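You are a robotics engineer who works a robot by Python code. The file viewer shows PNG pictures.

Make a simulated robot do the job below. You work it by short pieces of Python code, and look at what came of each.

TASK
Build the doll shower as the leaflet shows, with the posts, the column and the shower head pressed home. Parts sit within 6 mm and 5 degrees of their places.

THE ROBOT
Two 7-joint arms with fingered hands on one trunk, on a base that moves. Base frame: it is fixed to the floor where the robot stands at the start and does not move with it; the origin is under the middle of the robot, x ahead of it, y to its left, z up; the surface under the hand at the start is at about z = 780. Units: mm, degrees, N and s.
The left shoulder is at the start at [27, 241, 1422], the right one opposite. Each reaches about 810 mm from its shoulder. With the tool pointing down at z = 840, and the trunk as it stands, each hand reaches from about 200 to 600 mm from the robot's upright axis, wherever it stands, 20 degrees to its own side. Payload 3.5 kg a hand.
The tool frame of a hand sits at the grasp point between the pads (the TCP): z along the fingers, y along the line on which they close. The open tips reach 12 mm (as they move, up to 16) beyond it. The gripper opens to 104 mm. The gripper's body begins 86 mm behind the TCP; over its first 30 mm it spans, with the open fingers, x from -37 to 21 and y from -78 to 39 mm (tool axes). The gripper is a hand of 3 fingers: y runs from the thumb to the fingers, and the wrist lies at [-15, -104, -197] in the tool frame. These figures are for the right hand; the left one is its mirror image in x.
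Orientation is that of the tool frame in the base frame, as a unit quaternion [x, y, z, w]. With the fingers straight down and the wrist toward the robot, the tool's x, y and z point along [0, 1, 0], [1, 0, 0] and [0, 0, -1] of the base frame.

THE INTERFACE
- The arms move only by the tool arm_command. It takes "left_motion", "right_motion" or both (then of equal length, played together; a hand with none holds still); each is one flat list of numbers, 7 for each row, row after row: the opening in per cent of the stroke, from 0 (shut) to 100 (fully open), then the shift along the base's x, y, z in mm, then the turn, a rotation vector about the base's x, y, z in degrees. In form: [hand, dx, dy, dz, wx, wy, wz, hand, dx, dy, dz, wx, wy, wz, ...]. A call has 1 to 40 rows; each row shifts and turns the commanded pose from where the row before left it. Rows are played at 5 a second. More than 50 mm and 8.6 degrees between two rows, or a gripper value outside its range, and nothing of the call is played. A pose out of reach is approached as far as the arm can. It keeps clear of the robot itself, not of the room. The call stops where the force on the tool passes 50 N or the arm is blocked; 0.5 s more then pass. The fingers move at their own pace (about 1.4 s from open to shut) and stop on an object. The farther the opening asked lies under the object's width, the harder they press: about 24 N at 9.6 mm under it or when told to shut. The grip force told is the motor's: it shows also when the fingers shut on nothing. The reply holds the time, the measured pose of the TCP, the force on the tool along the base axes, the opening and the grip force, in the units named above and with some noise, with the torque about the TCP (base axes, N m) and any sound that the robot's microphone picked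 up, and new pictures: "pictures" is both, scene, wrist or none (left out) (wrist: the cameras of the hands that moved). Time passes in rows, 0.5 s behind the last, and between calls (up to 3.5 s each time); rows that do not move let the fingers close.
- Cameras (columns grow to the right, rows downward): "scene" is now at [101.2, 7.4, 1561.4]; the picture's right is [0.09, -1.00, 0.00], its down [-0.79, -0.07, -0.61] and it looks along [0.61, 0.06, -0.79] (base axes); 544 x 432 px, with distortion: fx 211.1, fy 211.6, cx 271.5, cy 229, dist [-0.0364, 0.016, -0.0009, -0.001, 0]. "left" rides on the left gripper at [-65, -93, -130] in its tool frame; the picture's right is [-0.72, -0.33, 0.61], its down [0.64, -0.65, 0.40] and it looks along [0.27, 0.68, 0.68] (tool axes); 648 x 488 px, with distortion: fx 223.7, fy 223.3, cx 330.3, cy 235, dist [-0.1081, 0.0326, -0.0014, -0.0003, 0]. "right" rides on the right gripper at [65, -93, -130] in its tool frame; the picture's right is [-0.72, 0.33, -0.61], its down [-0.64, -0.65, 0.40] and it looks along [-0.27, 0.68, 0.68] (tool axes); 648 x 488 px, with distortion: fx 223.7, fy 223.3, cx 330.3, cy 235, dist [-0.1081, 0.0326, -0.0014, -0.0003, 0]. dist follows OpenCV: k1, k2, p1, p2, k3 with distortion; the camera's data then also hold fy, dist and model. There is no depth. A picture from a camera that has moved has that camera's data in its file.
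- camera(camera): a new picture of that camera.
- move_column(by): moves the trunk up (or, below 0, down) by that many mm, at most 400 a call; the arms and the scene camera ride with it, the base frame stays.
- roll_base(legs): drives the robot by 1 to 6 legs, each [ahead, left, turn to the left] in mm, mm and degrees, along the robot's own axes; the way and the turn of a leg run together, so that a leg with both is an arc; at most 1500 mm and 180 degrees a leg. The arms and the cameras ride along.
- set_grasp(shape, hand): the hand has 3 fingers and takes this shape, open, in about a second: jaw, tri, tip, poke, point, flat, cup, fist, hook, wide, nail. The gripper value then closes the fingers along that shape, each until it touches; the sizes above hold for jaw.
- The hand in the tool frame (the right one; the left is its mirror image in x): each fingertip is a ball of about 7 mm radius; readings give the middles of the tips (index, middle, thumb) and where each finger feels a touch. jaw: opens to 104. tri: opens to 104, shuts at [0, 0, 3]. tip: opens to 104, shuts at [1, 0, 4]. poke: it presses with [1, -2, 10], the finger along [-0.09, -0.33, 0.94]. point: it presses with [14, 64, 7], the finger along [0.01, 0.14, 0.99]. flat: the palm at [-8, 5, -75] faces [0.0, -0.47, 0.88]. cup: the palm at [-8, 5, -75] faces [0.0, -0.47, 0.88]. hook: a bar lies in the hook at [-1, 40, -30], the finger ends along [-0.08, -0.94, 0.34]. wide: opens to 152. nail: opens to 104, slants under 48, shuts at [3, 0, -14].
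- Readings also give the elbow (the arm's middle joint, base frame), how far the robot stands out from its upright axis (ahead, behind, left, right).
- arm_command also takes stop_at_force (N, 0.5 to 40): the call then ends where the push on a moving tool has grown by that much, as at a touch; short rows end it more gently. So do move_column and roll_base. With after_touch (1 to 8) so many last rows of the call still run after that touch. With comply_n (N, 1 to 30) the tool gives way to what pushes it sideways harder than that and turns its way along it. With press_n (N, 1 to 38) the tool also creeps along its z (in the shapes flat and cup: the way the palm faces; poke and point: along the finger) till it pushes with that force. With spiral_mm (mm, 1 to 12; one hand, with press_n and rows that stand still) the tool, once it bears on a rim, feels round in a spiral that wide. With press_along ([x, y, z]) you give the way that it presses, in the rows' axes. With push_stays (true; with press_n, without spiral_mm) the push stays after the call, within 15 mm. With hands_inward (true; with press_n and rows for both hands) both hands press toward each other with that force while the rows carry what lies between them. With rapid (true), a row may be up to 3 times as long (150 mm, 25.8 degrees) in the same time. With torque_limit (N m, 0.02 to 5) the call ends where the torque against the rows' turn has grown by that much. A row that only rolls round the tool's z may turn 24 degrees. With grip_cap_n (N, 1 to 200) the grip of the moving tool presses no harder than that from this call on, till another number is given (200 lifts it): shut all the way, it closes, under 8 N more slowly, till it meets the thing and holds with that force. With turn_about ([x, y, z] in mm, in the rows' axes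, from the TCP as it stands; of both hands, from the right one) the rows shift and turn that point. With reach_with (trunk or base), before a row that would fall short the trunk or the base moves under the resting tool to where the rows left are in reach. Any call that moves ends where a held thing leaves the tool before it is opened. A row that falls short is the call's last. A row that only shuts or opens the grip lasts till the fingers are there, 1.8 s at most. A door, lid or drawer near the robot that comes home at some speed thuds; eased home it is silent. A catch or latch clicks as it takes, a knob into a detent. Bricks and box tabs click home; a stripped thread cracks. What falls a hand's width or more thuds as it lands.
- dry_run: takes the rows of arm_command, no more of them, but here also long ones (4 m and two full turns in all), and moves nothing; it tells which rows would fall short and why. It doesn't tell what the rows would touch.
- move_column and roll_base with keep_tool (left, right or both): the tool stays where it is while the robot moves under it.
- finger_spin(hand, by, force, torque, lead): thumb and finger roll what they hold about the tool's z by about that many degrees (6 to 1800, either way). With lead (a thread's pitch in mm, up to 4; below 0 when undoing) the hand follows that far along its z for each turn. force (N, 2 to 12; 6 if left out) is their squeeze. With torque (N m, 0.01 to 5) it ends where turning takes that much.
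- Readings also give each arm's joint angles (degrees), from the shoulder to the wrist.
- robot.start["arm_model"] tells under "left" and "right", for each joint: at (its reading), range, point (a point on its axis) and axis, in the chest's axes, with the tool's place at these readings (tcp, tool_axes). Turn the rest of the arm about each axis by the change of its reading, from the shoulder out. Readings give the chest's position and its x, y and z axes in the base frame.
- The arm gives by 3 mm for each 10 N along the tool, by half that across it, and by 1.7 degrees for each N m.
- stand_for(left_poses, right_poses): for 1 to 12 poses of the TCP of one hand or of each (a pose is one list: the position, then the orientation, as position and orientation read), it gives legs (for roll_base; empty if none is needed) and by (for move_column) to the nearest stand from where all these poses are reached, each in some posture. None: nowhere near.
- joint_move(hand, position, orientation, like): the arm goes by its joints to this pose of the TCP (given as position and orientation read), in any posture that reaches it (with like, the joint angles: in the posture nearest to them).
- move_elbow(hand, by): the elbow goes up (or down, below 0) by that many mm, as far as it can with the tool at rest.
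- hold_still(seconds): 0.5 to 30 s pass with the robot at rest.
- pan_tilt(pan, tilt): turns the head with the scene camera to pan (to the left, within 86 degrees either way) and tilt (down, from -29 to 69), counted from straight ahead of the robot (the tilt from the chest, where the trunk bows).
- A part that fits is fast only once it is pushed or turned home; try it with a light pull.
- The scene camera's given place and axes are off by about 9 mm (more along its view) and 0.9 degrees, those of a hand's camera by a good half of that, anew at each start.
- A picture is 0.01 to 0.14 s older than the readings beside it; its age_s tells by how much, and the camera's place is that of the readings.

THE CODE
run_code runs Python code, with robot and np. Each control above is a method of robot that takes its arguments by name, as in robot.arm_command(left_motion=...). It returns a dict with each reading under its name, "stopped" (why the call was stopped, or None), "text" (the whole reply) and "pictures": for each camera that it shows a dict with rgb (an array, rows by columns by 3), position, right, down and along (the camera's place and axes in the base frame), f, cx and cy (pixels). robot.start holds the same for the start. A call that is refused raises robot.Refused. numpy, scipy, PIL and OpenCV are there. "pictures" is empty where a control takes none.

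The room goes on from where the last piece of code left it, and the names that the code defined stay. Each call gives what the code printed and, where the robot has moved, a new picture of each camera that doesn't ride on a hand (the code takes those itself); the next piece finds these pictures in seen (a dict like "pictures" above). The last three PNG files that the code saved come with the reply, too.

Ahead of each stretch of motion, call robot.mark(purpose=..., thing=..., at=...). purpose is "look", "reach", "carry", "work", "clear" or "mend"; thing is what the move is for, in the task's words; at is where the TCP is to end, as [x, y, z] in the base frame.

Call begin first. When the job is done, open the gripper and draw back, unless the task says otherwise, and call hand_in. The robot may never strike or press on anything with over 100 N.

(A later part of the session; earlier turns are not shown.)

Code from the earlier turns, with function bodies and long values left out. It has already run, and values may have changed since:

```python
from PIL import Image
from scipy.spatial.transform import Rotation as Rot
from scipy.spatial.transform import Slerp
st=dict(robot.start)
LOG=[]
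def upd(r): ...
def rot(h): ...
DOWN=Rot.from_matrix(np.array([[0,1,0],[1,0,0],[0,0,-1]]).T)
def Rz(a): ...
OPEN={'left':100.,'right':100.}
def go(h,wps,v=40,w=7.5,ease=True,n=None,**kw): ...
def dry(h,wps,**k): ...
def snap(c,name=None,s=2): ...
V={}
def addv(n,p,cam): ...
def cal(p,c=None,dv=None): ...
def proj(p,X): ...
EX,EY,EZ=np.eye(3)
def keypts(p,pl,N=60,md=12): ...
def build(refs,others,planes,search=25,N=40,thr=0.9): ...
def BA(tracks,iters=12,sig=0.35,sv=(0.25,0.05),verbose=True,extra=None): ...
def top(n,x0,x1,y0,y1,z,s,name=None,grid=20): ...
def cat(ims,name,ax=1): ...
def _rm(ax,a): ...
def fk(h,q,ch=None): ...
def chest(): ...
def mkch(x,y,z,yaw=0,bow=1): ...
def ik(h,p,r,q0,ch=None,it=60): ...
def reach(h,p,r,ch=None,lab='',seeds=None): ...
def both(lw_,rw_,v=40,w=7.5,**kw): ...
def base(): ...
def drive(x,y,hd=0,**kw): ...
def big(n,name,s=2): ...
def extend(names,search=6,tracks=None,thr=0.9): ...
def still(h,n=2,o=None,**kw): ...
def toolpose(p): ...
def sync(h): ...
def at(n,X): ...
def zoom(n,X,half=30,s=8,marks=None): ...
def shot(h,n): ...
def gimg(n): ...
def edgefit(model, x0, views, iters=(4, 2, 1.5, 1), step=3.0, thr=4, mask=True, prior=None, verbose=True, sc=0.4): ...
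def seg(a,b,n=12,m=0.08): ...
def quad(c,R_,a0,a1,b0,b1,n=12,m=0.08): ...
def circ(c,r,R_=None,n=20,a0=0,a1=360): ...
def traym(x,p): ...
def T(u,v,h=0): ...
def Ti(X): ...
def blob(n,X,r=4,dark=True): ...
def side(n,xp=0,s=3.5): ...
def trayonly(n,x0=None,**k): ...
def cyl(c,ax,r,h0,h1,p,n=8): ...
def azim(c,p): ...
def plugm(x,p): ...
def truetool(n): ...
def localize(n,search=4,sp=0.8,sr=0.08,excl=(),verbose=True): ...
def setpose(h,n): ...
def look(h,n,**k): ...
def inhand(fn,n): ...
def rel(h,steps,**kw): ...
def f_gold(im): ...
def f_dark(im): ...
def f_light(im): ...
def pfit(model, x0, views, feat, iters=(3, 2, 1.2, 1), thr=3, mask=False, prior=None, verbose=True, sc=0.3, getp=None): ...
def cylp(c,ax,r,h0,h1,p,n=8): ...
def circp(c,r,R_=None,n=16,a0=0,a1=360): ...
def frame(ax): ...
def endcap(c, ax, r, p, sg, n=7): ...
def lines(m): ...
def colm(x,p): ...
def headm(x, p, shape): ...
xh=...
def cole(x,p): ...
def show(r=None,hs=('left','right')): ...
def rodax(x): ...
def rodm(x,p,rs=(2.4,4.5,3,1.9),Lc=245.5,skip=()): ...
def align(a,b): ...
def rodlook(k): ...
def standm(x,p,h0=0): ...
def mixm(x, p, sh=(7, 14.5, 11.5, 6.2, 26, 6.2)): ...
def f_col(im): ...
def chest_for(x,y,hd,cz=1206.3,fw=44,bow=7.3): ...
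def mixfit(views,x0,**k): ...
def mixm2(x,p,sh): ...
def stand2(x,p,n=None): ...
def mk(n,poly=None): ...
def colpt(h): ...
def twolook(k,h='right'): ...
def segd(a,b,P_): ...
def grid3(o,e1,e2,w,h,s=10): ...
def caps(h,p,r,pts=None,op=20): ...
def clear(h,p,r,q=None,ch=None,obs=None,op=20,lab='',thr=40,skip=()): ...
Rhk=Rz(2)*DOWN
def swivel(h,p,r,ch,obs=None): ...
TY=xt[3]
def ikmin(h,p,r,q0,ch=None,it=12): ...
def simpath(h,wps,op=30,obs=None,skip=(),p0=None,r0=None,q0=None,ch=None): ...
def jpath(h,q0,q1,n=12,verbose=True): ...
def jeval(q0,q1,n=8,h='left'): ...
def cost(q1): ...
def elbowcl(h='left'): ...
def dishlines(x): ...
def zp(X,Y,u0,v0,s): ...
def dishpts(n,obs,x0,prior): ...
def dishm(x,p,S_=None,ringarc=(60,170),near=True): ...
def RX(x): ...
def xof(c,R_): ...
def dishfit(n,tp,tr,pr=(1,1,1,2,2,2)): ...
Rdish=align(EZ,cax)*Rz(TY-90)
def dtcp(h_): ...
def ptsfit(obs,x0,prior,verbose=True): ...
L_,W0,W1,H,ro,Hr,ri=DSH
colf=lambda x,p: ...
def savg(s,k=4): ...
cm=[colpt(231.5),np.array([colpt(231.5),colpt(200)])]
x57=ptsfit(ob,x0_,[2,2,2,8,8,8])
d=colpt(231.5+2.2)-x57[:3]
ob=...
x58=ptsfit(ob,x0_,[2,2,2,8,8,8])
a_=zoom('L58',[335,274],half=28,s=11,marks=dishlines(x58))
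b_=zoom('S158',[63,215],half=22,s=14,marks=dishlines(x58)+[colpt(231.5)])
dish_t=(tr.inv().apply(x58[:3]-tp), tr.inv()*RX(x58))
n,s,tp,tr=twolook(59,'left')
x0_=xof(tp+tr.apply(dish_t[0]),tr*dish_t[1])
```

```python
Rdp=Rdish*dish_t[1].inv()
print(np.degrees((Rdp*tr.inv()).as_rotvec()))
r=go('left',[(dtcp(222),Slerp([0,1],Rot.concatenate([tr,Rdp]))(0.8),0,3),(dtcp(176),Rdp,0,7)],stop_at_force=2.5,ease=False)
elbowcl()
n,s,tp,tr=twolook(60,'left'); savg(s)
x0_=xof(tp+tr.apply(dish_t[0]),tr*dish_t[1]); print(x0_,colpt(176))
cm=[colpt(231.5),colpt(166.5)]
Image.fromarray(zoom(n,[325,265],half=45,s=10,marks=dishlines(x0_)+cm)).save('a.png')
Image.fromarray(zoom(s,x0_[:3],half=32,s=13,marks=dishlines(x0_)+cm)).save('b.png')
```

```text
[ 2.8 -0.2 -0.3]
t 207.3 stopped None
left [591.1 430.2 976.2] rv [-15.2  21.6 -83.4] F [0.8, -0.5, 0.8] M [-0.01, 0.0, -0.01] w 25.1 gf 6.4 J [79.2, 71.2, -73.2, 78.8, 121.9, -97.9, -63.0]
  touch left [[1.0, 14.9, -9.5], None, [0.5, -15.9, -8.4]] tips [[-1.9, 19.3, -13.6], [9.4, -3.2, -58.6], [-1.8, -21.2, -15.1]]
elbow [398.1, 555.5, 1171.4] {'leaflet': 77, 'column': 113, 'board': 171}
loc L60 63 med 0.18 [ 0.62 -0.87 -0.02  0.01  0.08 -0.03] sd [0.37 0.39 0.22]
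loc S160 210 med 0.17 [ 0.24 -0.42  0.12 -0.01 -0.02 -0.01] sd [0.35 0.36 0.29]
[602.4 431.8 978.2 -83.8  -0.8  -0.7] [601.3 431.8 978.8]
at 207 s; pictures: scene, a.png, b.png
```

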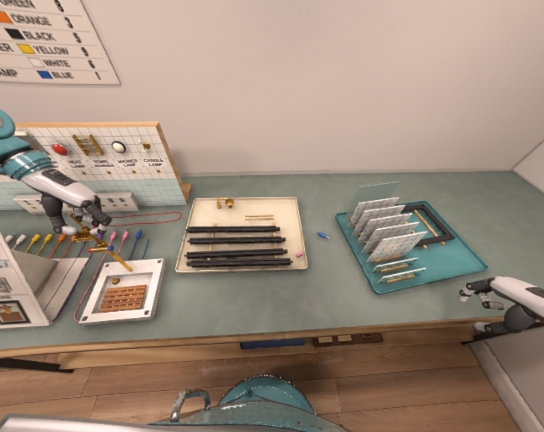

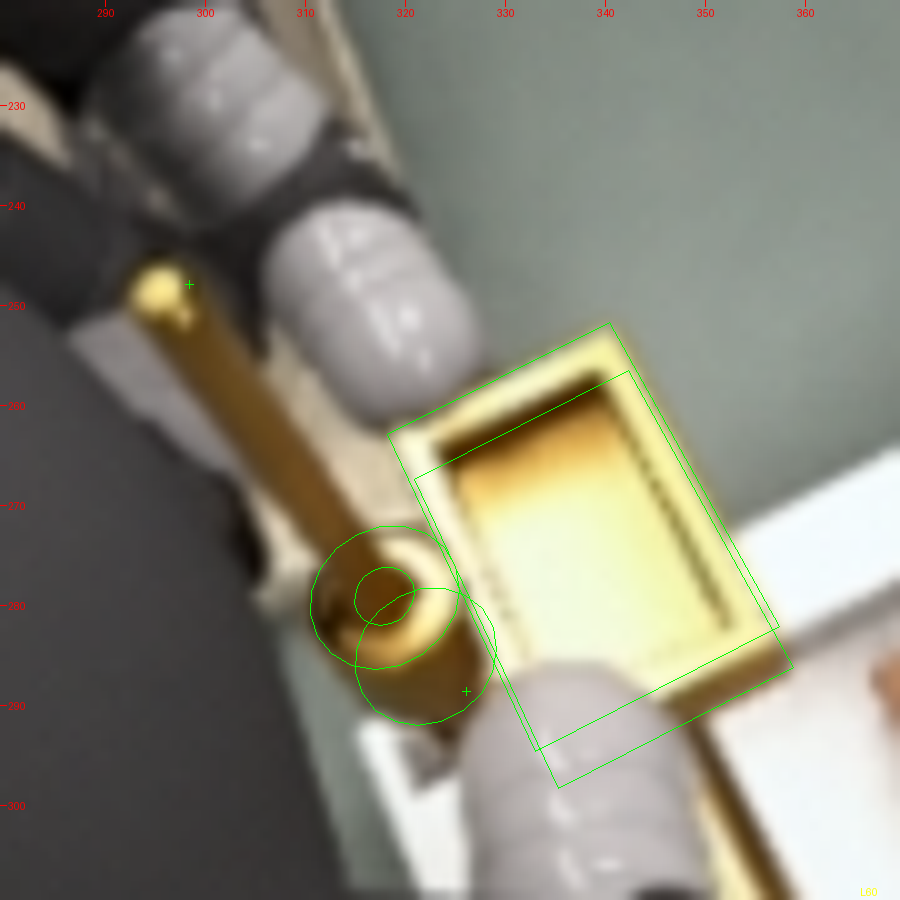

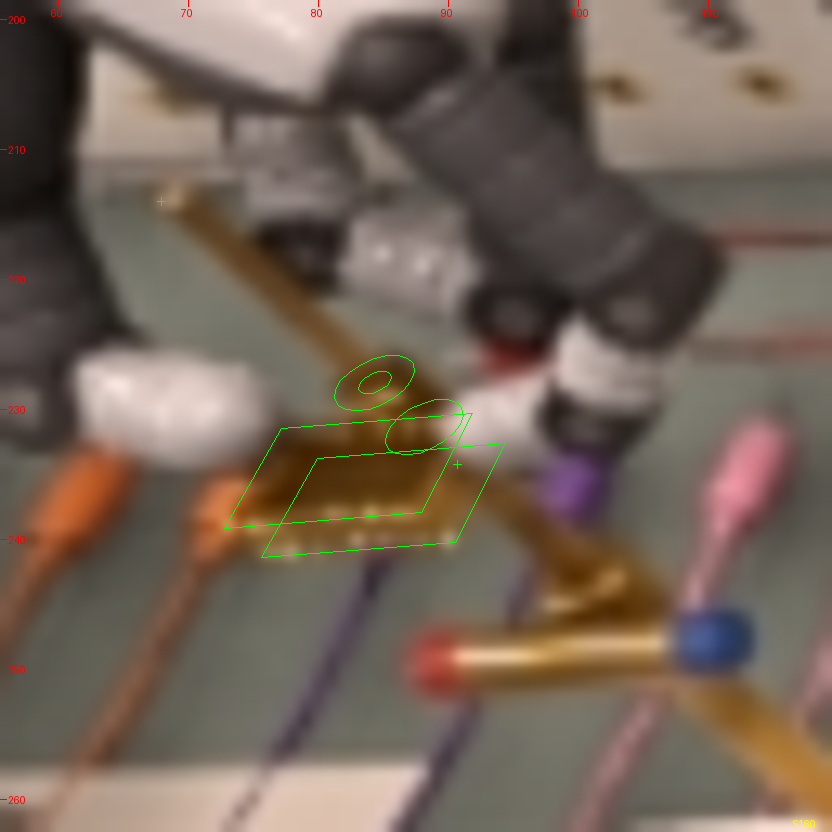

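```python
r=rel('left',[[-0.8,0,-3],[0,0,-3],[0,0,-1.5],[0,0,-1],[0,0,-0.8],[0,0,-0.7]],stop_at_force=2.2)
n,s,tp,tr=twolook(61,'left'); savg(s)
x0_=xof(tp+tr.apply(dish_t[0]),tr*dish_t[1]); print(x0_,colpt(166.5))
Image.fromarray(zoom(n,[325,265],half=45,s=10,marks=dishlines(x0_)+cm)).save('a.png')
Image.fromarray(zoom(s,x0_[:3],half=32,s=13,marks=dishlines(x0_)+cm)).save('b.png')
```

```text
t 208.8 stopped None
left [591.7 431.  966.4] rv [-15.2  21.6 -83.4] F [-0.1, -0.1, -1.4] M [-0.01, 0.0, -0.01] w 25.1 gf 6.0 J [78.1, 71.2, -73.4, 78.7, 121.7, -96.9, -63.8]
  touch left [[1.3, 15.1, -8.7], None, [0.8, -14.6, -8.0]] tips [[-1.9, 19.3, -13.6], [9.4, -3.2, -58.6], [-1.8, -21.2, -15.1]]
loc L61 60 med 0.16 [ 0.35 -0.64 -0.28 -0.02  0.07 -0.03] sd [0.36 0.38 0.22]
loc S161 210 med 0.17 [ 0.23 -0.37  0.08 -0.02 -0.02 -0.01] sd [0.35 0.37 0.29]
[601.2 432.1 969.7 -83.8  -0.7  -0.8] [601.4 431.6 969.3]
at 209 s; pictures: scene, a.png, b.png
```

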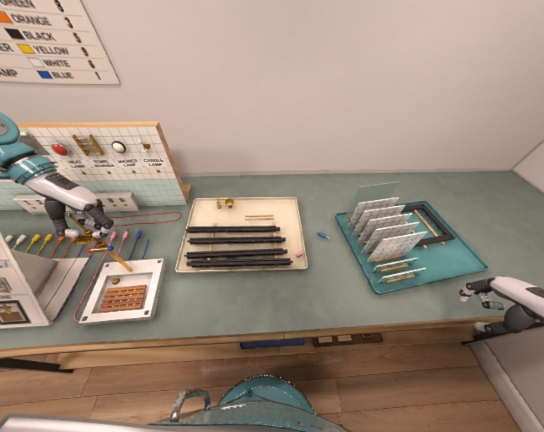

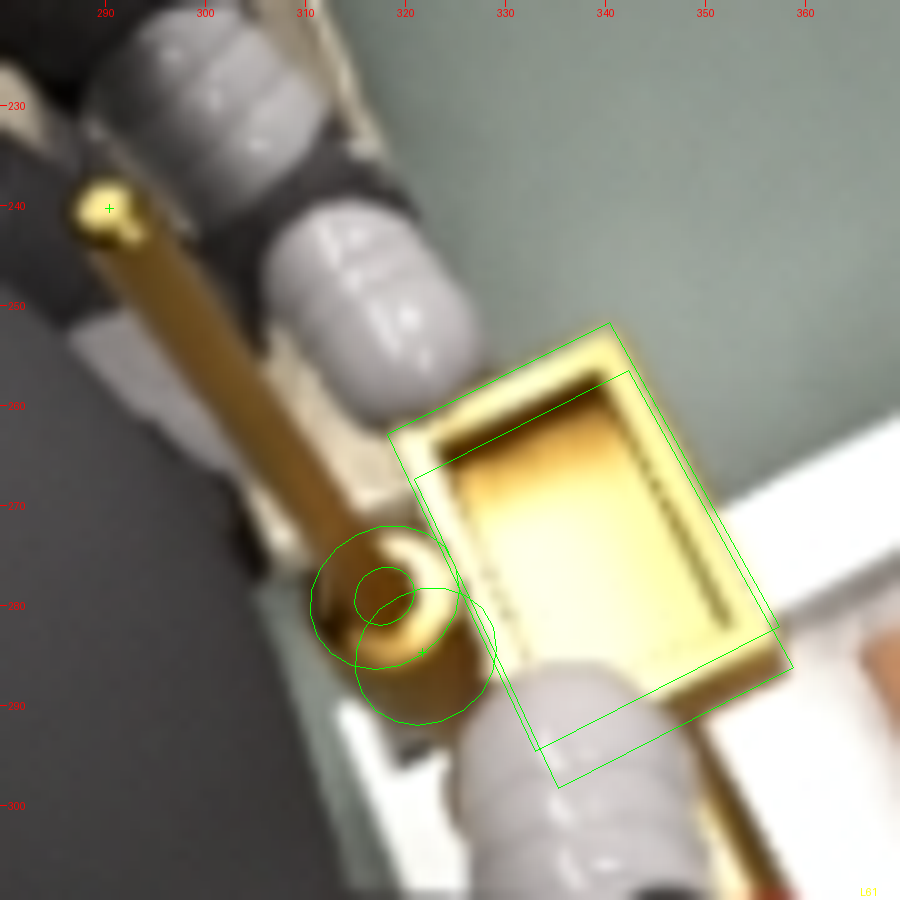

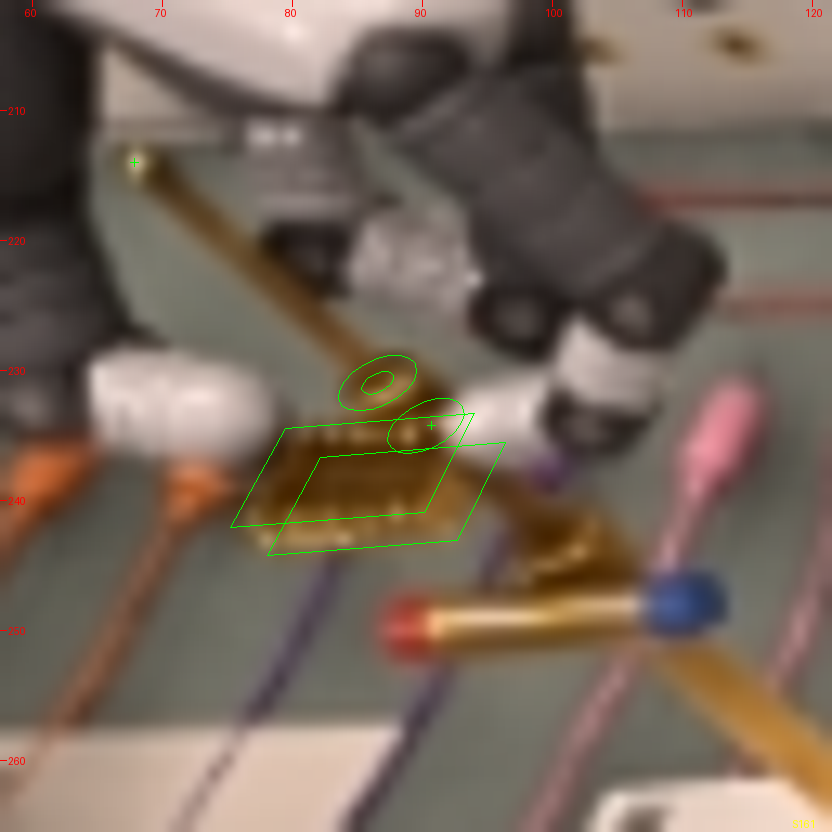

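```python
U=Rz(TY).apply(EX); Vv=Rz(TY).apply(EY)
robot.mark(purpose='clear',thing='soap dish',at=[float(a) for a in tp+U*35+[0,0,95]])
still('left',2,o=40)
shot('left','L62')
go('left',[(tp+U*6+[0,0,18],tr,42,12),(tp+U*35+[0,0,95],tr,50,30)],ease=False)
n,s,tp,tr=twolook(63,'left'); savg(s)
xd_=xof(colpt(166.5),Rdish)
cat([zoom('L62',[325,265],half=45,s=6),zoom(n,xd_[:3],half=30,s=9,marks=dishlines(xd_)+cm)],'a.png')
Image.fromarray(zoom(s,xd_[:3],half=32,s=13,marks=dishlines(xd_)+cm)).save('b.png')
```

```text
t 210.3 stopped None
left [591.6 430.9 966.5] rv [-15.2  21.6 -83.4] F [-0.7, 0.0, 0.7] M [-0.02, 0.01, 0.0] w 41.4 gf 0.0 J [78.1, 71.2, -73.4, 78.8, 121.7, -96.9, -63.8]
t 211.9 stopped None
left [ 624.6  433.3 1062.6] rv [-15.1  21.4 -83.5] F [-0.6, 0.2, 0.0] M [0.01, 0.02, -0.02] w 51.2 gf 0.1 J [89.8, 63.4, -68.0, 66.6, 119.9, -112.2, -58.2]
loc L63 77 med 0.14 [ 1.12 -0.79 -0.75 -0.    0.05 -0.04] sd [0.43 0.28 0.17]
loc S163 190 med 0.18 [ 0.11 -0.39 -0.17 -0.01  0.   -0.02] sd [0.35 0.37 0.29]
at 212 s; pictures: scene, a.png, b.png
```

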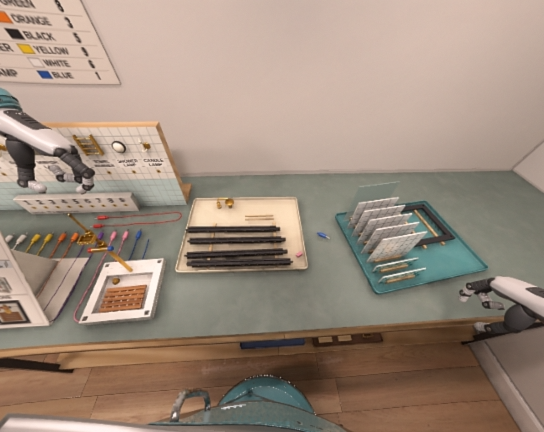

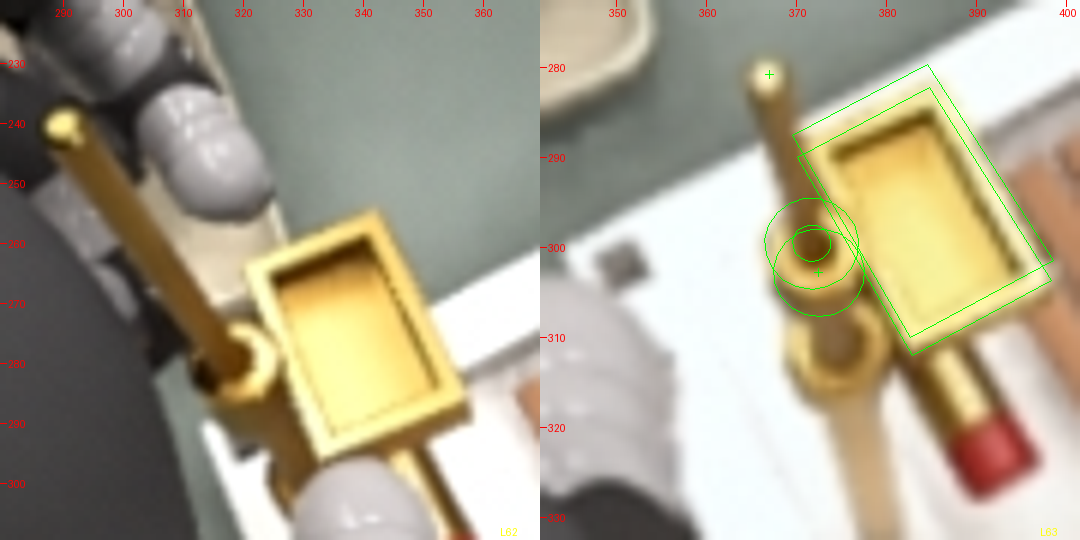

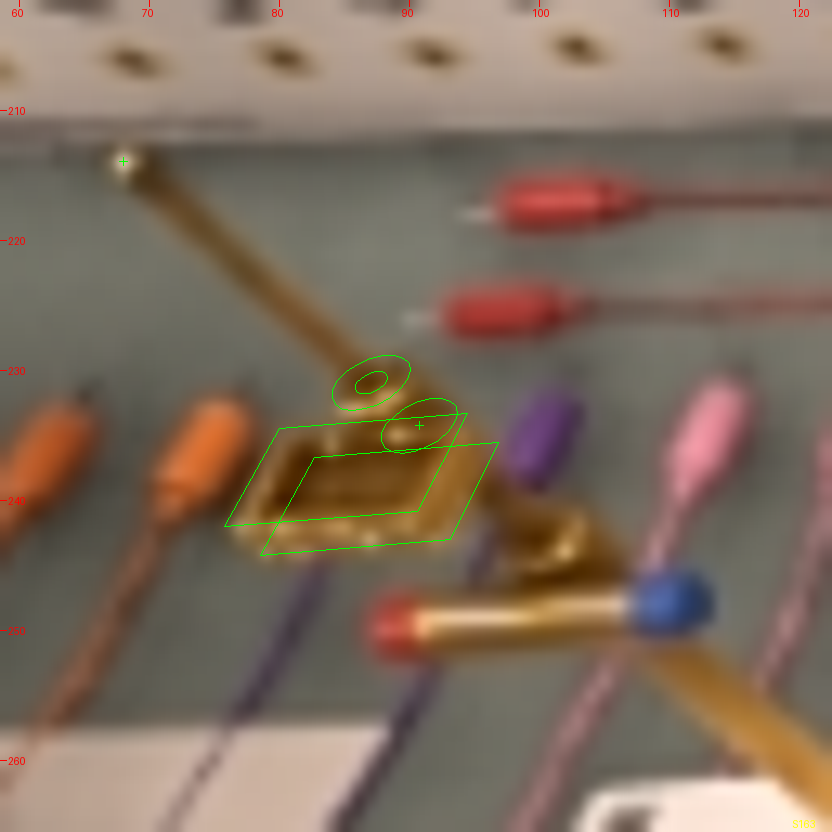

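```python
print(xh, np.degrees((Rhk*DOWN.inv()).as_rotvec()))
Rmid=Slerp([0,1],Rot.concatenate([rot('left'),Rhk]))
wp=[([740,340,1060],Rmid(0.45)),([835,255,970],Rmid(0.85)),([868,228,870],Rhk),([872,228,799],Rhk)]
x=dry('left',wp)
for w_ in wp: reach('left',w_[0],w_[1],None,'',seeds=[[85,50,-90,90,80,-40,50]]); swivel('left',w_[0],w_[1],chest()); clear('left',w_[0],w_[1],op=60)
```

```text
[873.9 228.8 787.  -87.3   6.5  14.   40.6  32.    2.1  16.1  16.5] [0. 0. 2.]
every row is in reach
left fingertips at the last pose, as now bent (base frame): [[906.0, 228.0, 810.0], [869.0, 236.0, 847.0], [839.0, 226.0, 812.0]]
            l err 0 margin 34 q [ 94.  57. -72.  75. 105. -81. -18.] elbow [ 464.  512. 1196.] wrist [ 726.  436. 1262.]
   swivel clearance [70, 50, 91, 145, 185] D 495
   clear  [] lowest middle 1067
            l err 0 margin 53 q [ 88.  42. -79.  76.  67. -62.  33.] elbow [ 513.  449. 1164.] wrist [ 747.  296. 1172.]
   swivel clearance [120, 67, 41, 75, 127] D 492
   clear  [] lowest middle 983
            l err 0 margin 52 q [ 78.  29. -81.  62.  47. -56.  51.] elbow [ 530.  388. 1113.] wrist [ 763.  239. 1067.]
   swivel clearance [117, 101, 60, 51, 85] D 527
   clear  [] lowest middle 885
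            l err 0 margin 45 q [ 72.  22. -80.  49.  44. -46.  48.] elbow [ 527.  357. 1079.] wrist [767. 239. 996.]
   swivel clearance [111, 107, 76, 59, 70] D 552
   clear  [] lowest middle 814
at 212 s; pictures: scene
```

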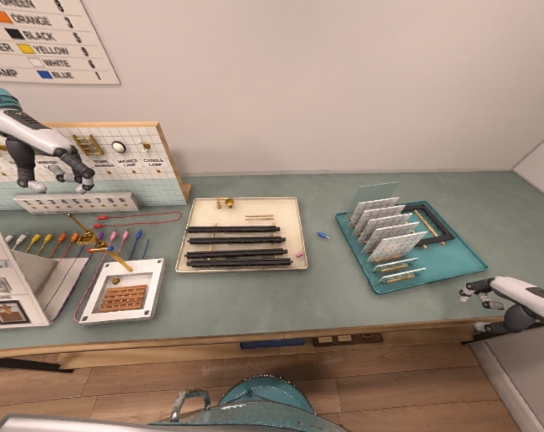

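```python
robot.mark(purpose='reach',thing='shower head',at=[872,228,799])
go('left',[(wp[0][0],wp[0][1],60),(wp[1][0],wp[1][1],70),(wp[2][0],Rhk,75)])
elbowcl()
r=upd(robot.set_grasp(shape='tip',hand='left')); OPEN['left']=100
shot('left','L23'); addv('S19',snap('scene'),'scene')
big('L23','a.png',1.5)
shp=list(xh[4:]); 
Image.fromarray(zoom('L23',[873,210,805],half=40,s=11,marks=lines(headm(xh[:4],cal('L23'),shp)))).save('b.png')
```

```text
t 215.1 stopped None
left [868.9 228.6 869.1] rv [-0.2  0.3  2.1] F [-1.5, 0.0, 0.1] M [-0.03, -0.04, 0.0] w 78.5 gf 0.1 J [81.6, 28.5, -87.6, 60.9, 51.6, -52.8, 52.4]
elbow [531.2, 385.6, 1126.7] {'leaflet': 175, 'column': 64, 'board': 116}
at 217 s; pictures: scene, a.png, b.png
```

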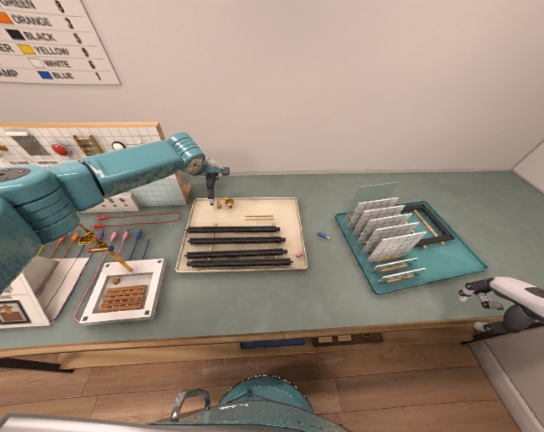

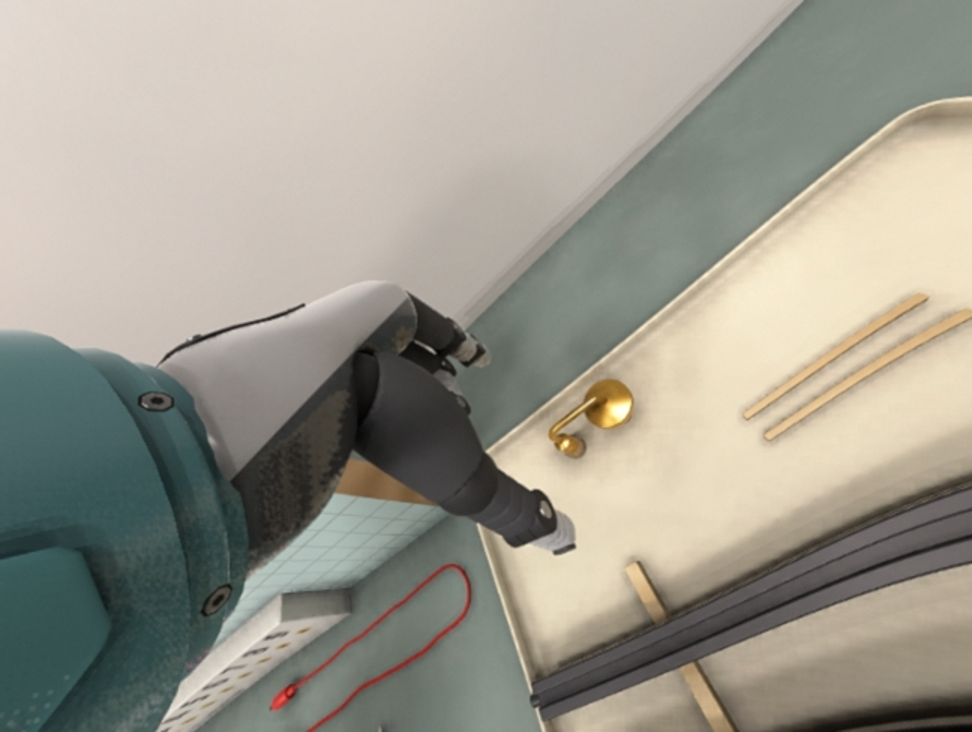

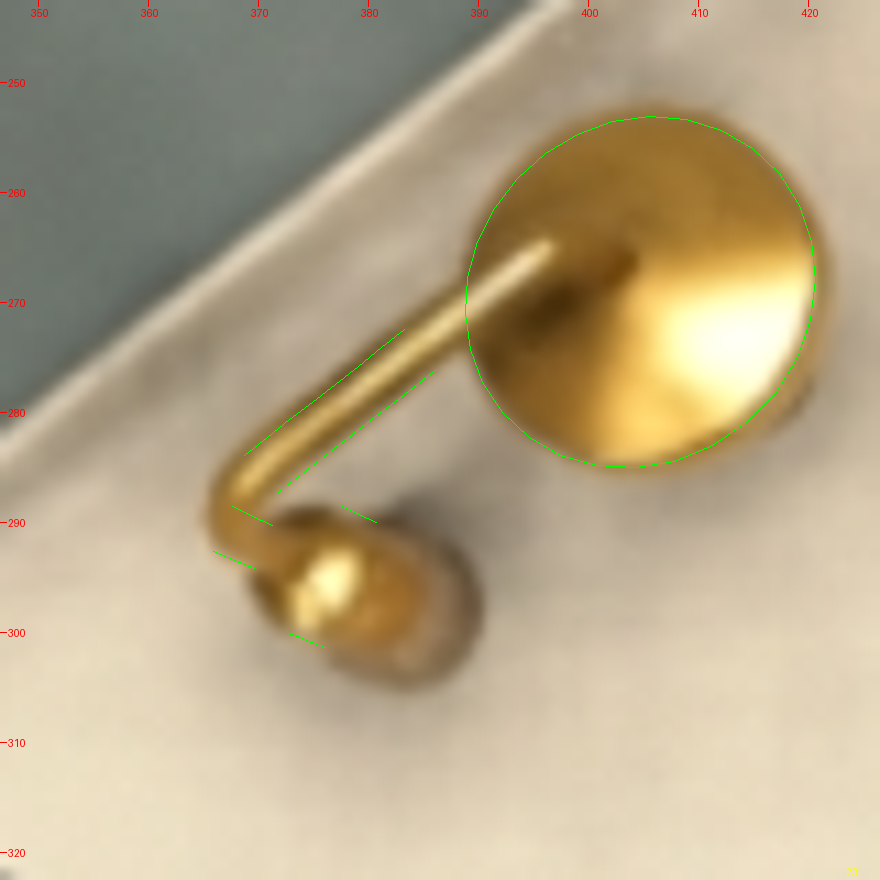

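```python
def hmarks(c,rs=6,zs=(783,790,795,800,805)):
    return [np.array([[c[0]+rs*np.cos(t),c[1]+rs*np.sin(t),z_] for t in np.linspace(0,2*np.pi,20)]) for z_ in zs]
c_=[872.5,228.5]
cat([zoom(n,[872.5,228.5,800],half=22,s=10) for n in ('R28','R33','L23')],'a.png')
cat([zoom(n,[872.5,228.5,800],half=22,s=10,marks=hmarks(c_,zs=(783,793,805))+[np.array([[c_[0],c_[1],783],[c_[0],c_[1],820]])]) for n in ('R28','R33','L23')],'b.png')
for n in V:
    if n[0] in 'LR' and 'position' in V[n]:
        d=np.array([872.5,228.5,800])-V[n]['position']; uv=proj(cal(n),[872.5,228.5,800])[0]
        if np.linalg.norm(d)<260 and 0<uv[0]<648 and 0<uv[1]<488: print(n,round(np.linalg.norm(d)),round(np.degrees(np.arcsin(-d[2]/np.linalg.norm(d)))),uv)
```

```text
R15 209 57 [168.3 195.9]
R16 168 50 [167.5 162.6]
R17 167 50 [167.2 163.4]
R18 185 54 [168.4 179.9]
R27 210 45 [284.5 196.7]
R28 196 40 [298.6 181.5]
R29 196 40 [298.4 181.7]
R30 205 43 [288.2 190.9]
R31 231 50 [261.5 203.2]
R32 198 41 [282.3 172.1]
R33 183 35 [296.2 153.9]
R34 182 35 [295.6 153.4]
R35 195 39 [285.8 169.3]
R46 190 60 [376.2 337.8]
R47 174 55 [396.3 334.3]
R48 173 55 [397.1 333.6]
R49 192 59 [382.  336.6]
L23 231 60 [374.8 294.7]
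at 217 s; pictures: a.png, b.png
```

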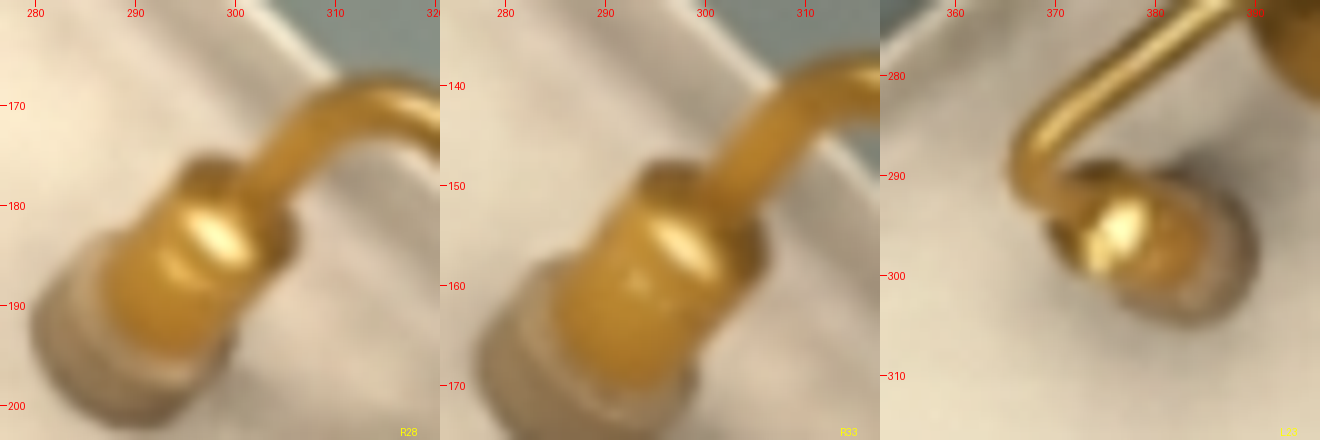

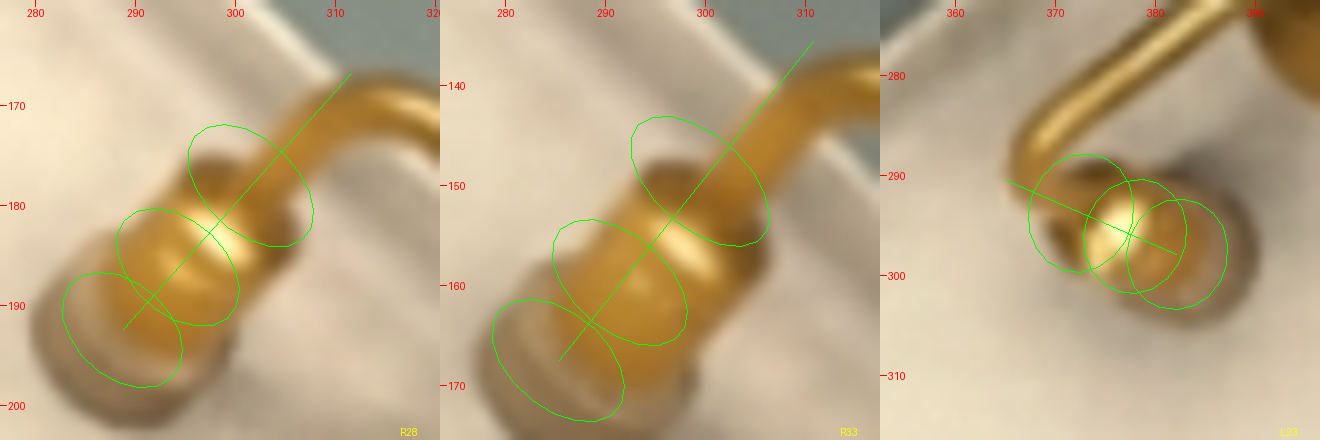

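```python
def headm2(x,p,S_=None,parts='spad'):
    rs,hs,La,ha,rp,rd,hd=S_ if S_ is not None else HSH
    R_=RX(x); c=np.array(x[:3]); ez=R_.apply(EZ); e=R_.apply(EX); out=[]
    if 's' in parts: out+=cylp(c,ez,rs,4,hs-1,p,5)
    if 'p' in parts: out+=cylp(c,ez,rp,hs+8,ha-6,p,3)
    if 'a' in parts: out+=cylp(c+ez*ha,e,rp,8,La-16,p,8)
    if 'd' in parts: out+=[circp(c+e*La+ez*hd,rd,R_,36)]
    return out
HSH=[5.75,12,40.5,30,2.1,16.1,15]
res_={}
for n,off in (('L23',0),('R28',0),('R33',0),('R47',0)):
    md=lambda x,p:headm2([x[0],x[1],789,x[2],0,0],p,[x[3],12,x[4],x[5],x[6],x[7],x[8]])
    res_[n]=pfit(md,[873,228.6,-87.3,5.75,40.5,30,2.1,16.1,15],[n],f_gold,iters=(2.5,1.5,1),thr=5,prior=[2,2,2,.5,1,1.5,.3,.5,1.5],mask=True)
xx=res_['L23']; x23=np.array([xx[0],xx[1],789,xx[2],0,0]); HSH=[xx[3],12,xx[4],xx[5],xx[6],xx[7],xx[8]]
Image.fromarray(zoom('L23',[873,210,805],half=36,s=11,marks=lines(headm2(x23,cal('L23')))+hmarks(x23,5.75,(789,801)))).save('b.png')
```

```text
fit [873.81 229.33 -87.56   5.78  41.5   31.28   2.24  16.41  14.91] sd [0.59 0.45 0.77 0.12 0.38 0.96 0.07 0.12 1.11] n 57 med 0.12
fit [873.12 227.62 -87.68   5.36  40.96  29.92   2.02  16.24  15.48] sd [1.18 0.08 1.26 0.1  0.41 0.78 0.11 0.23 0.93] n 37 med 0.08
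fit [873.8  226.52 -87.63   5.53  41.05  30.47   2.02  16.2   15.57] sd [1.25 0.15 1.29 0.09 0.35 0.68 0.1  0.17 0.86] n 46 med 0.09
fit [873.5  226.8  -87.67   5.8   40.77  32.11   1.95  15.95  13.6 ] sd [0.8  0.62 0.86 0.44 0.61 0.98 0.29 0.15 1.04] n 22 med 0.12
at 217 s; pictures: b.png
```

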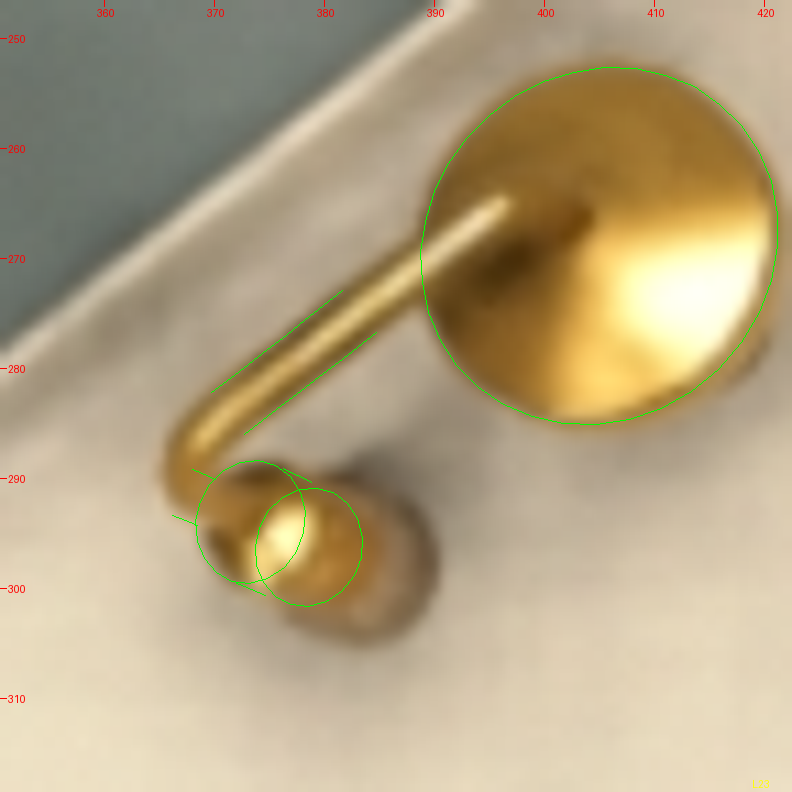

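```python
Rhk=Rz(2.4)*DOWN
ct=np.array([-0.5,0.5,4.0])  # pad midpoint, left tip shape
gh=np.array([872.4,228.2,796])-Rhk.apply(ct); print(gh)
sync('left')
go('left',[(gh+[0,0,45],Rhk,45),(gh+[0,0,16],Rhk,26)],v=12)
elbowcl()
shot('left','L24'); tp,tr=toolpose(V['L24']); print(tp,st['left_fingertips'])
Image.fromarray(zoom('L24',[872,215,805],half=44,s=10,marks=hmarks([872.4,228.2],5.75,(789,801))+hmarks([872.4,228.2],8,(783,))+[tp+tr.apply(t) for t in st['left_fingertips']])).save('b.png')
```

```text
[871.9 228.7 800. ]
t 221.2 stopped None
left [872.3 227.4 817.2] rv [-0.2 -0.2  1.9] F [-1.0, 0.6, -0.3] M [0.01, -0.01, 0.02] w 30.9 gf 4.7 J [76.3, 24.5, -87.4, 52.1, 49.0, -45.7, 51.5]
elbow [529.0, 366.3, 1100.8] {'leaflet': 185, 'column': 56, 'board': 112}
[872.8 228.  817.1] [[0.3, 19.2, 3.6], [9.4, -3.7, -48.6], [-0.8, -24.1, 3.2]]
at 221 s; pictures: scene, b.png
```

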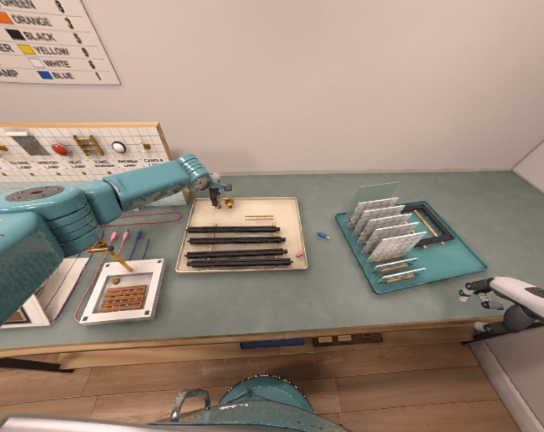

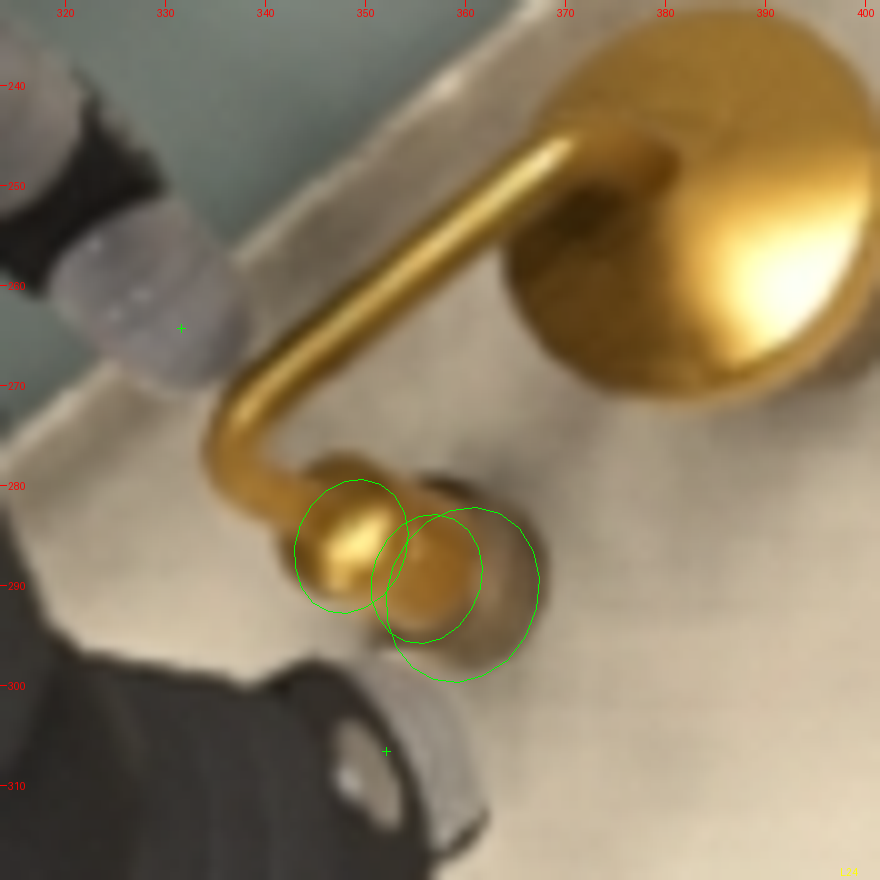

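```python
def arcp(c,r_,R_,a0,a1,n=9): 
    c=np.array(c,float); return (np.array([c+R_.apply([r_*np.cos(t),r_*np.sin(t),0]) for t in np.radians(np.linspace(a0,a1,n))]),c[None])
def camaz(p,c): d=np.array(p['position'])-c; return np.degrees(np.arctan2(d[1],d[0]))
I3=Rot.identity()
p=cal('L24'); az=camaz(p,np.array([873,227,790])); print(az)
xx=pfit(lambda x,p:[arcp([x[0],x[1],783],x[2],I3,az-85,az+85,16)],[873.5,227.2,8],['L24'],f_dark,iters=(2,1.2),thr=5,prior=[2,2,.5])
md=lambda x,p:headm2([x[0],x[1],789,x[2],0,0],p,[x[3],12,x[4],x[5],x[6],x[7],x[8]])+[arcp([x[0],x[1],x[9]],x[3],I3,az-70,az+70)]
x2_=pfit(md,[xx[0],xx[1],-87.6,5.6,41,30.5,2.1,16.2,15.3,789],['L24'],f_gold,iters=(2.5,1.5,1),thr=5,prior=[.2,.2,2,.5,1,1.5,.3,.5,1.5,2])
HSH=[x2_[3],12,x2_[4],x2_[5],x2_[6],x2_[7],x2_[8]]; x24=np.array([x2_[0],x2_[1],789,x2_[2],0,0])
Image.fromarray(zoom('L24',[872,215,805],half=44,s=10,marks=lines(headm2(x24,p))+hmarks(x24,HSH[0],(x2_[9],801))+hmarks(xx,xx[2],(783,)))).save('b.png')
shot('left','tmp'); print(st['left_fingertips'])
```

```text
-143.560055168297
fit [872.6  226.73   7.88] sd [0.21 0.16 0.17] n 16 med 0.04
fit [872.64 226.8  -87.51   4.68  40.64  32.15   2.07  15.79  15.31 790.45] sd [0.16 0.13 0.82 0.1  0.26 0.46 0.15 0.14 0.93 0.41] n 44 med 0.15
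[[0.3, 19.2, 3.6], [9.4, -3.7, -48.6], [-0.8, -24.1, 3.2]]
at 221 s; pictures: b.png
```

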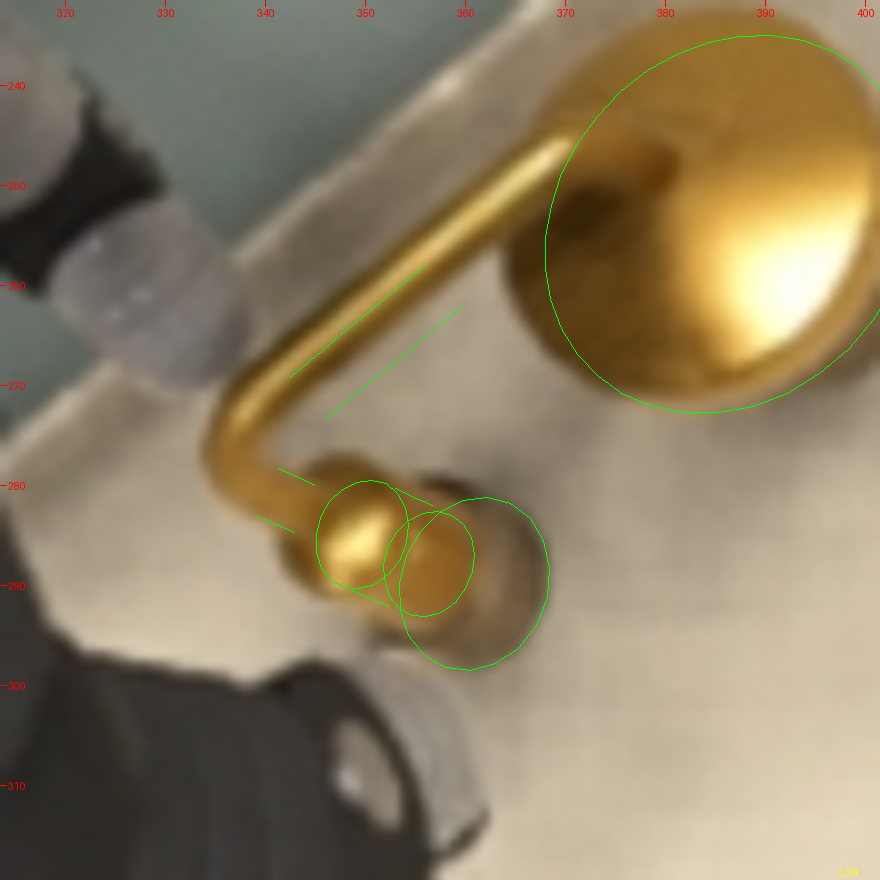

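```python
vs_=['L24','L23','R28','R33','R47']
cams={n:cal(n) for n in vs_}
def getp(n): p=dict(cams[n]); p['nm']=n; return p
def md(x,p):
    i=vs_.index(p['nm']); o=x[11+3*i:14+3*i]; az=camaz(p,np.array([873,227,790]))
    c=np.array([x[0],x[1],x[9]])+o
    out=headm2([*c,x[2],0,0],p,[x[3],x[10]-x[9],x[4],x[5]-x[9],x[6],x[7],x[8]-x[9]])+[arcp(c,x[3],I3,az-60,az+60)]
    out+=[arcp(c+[0,0,x[10]-x[9]],x[3],I3,az+95,az+140,4),arcp(c+[0,0,x[10]-x[9]],x[3],I3,az-140,az-95,4)]
    return out
x0=[872.6,226.9,-87.5,5.6,41,823,2.1,16.1,807.5,790.5,803.5]+[0]*15
pr=[.3,.3,2,.5,1,3,.3,.5,3,2,2]+[.1,.1,.1]+[.8]*12
xj=pfit(md,x0,vs_,f_gold,iters=(3,2,1.5,1),thr=5,prior=pr,getp=getp,mask=True)
ims=[]
for n in ['L24','L23','R33']:
    ims.append(zoom(n,[872,212,808],half=40,s=6,marks=lines(md(xj,getp(n)))))
cat(ims,'b.png')
```

```text
fit [872.77 227.08 -87.91   5.46  40.62 824.7    2.31  15.87 809.48 790.25 803.47   0.07   0.01   0.06  -0.82   0.67  -0.6   -1.49   0.56  -0.97  -0.01  -0.55
  -1.49  -0.85  -0.1   -0.59] sd [0.24 0.18 0.25 0.05 0.12 0.35 0.04 0.06 0.41 0.43 0.41 0.1  0.1  0.1  0.3  0.18 0.54 0.49 0.18 0.41 0.41 0.16 0.33 0.29 0.3  0.43] n 266 med 0.16
at 221 s; pictures: b.png
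```

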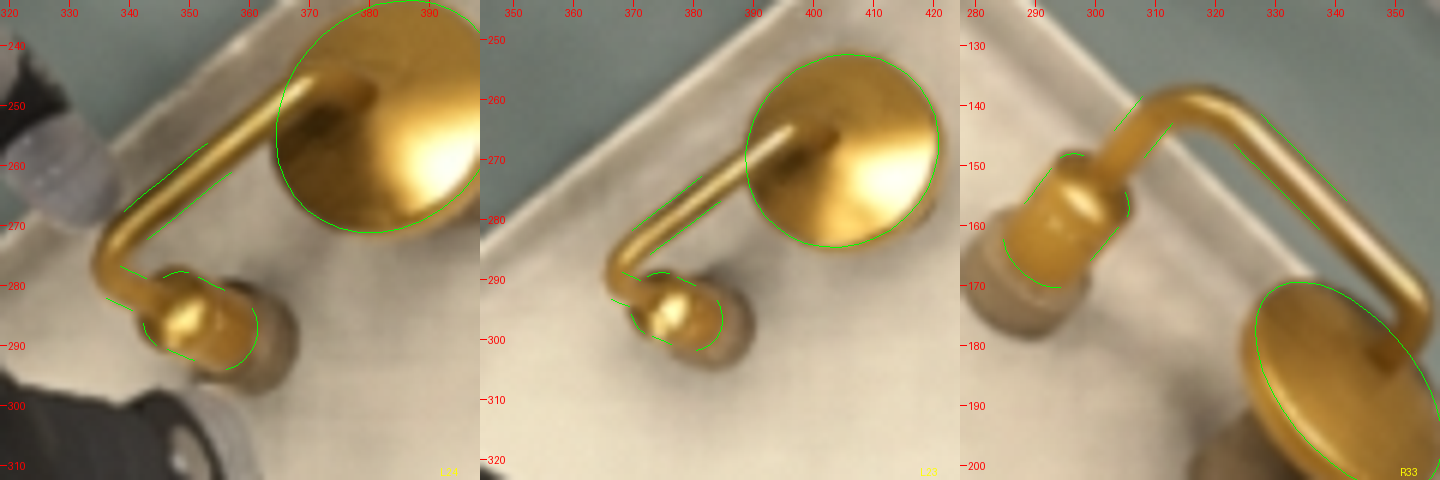

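```python
HSH=[5.5,13.2,40.6,34.3,2.25,15.9,19.2]; x24=np.array([872.8,227.1,790.3,-87.9,0,0])
gh=np.array([872.8,227.1,797.8])-Rhk.apply(ct); print(gh)
go('left',[(gh,Rhk,19)],v=7,stop_at_force=2.5,grip_cap_n=14)
shot('left','L25'); tp,tr=toolpose(V['L25']); print(tp,st['left_fingertips'])
def headfit(views,x0,prior=(2,2,2,3,3,3),parts='spad',feat=f_gold,iters=(2.5,1.5,1),extra=True,mask=False):
    def md(x,p):
        R_=RX(x); c=np.array(x[:3]); az=camaz(p,c)-x[3]; out=headm2(x,p,None,parts)
        if extra: out+=[arcp(c,HSH[0],R_,az-20,az+60,6)]
        return out
    x=pfit(md,x0,views,feat,iters=iters,thr=5,prior=prior,mask=mask); print('  change',np.round(x-x0,2)); return x
x25=headfit(['L25'],x24,prior=(2,2,.5,1,.1,.1))
print('socket in tool',tr.inv().apply(x25[:3]+[0,0,7.5]-tp))
Image.fromarray(zoom('L25',[872,215,805],half=50,s=9,marks=lines(headm2(x25,cal('L25')))+[tp+tr.apply(t) for t in st['left_fingertips']])).save('b.png')
```

```text
[872.3 227.6 801.8]
t 222.5 stopped None
left [871.6 227.3 802. ] rv [-0.2 -0.2  2.4] F [-0.2, -0.9, 0.3] M [-0.01, 0.01, 0.01] w 21.6 gf 0.0 J [74.8, 22.8, -87.3, 48.9, 48.2, -44.0, 51.6]
[870.5 227.9 801.1] [[0.5, 14.5, 2.4], [7.5, -4.1, -47.9], [0.1, -16.2, 2.8]]
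fit [870.75 228.01 790.45 -87.66   0.02  -0.02] sd [0.19 0.11 0.25 0.23 0.1  0.09] n 65 med 0.12
  change [-2.   0.9  0.1  0.2  0.  -0. ]
socket in tool [0.1 0.2 3.1]
at 222 s; pictures: scene, b.png
```

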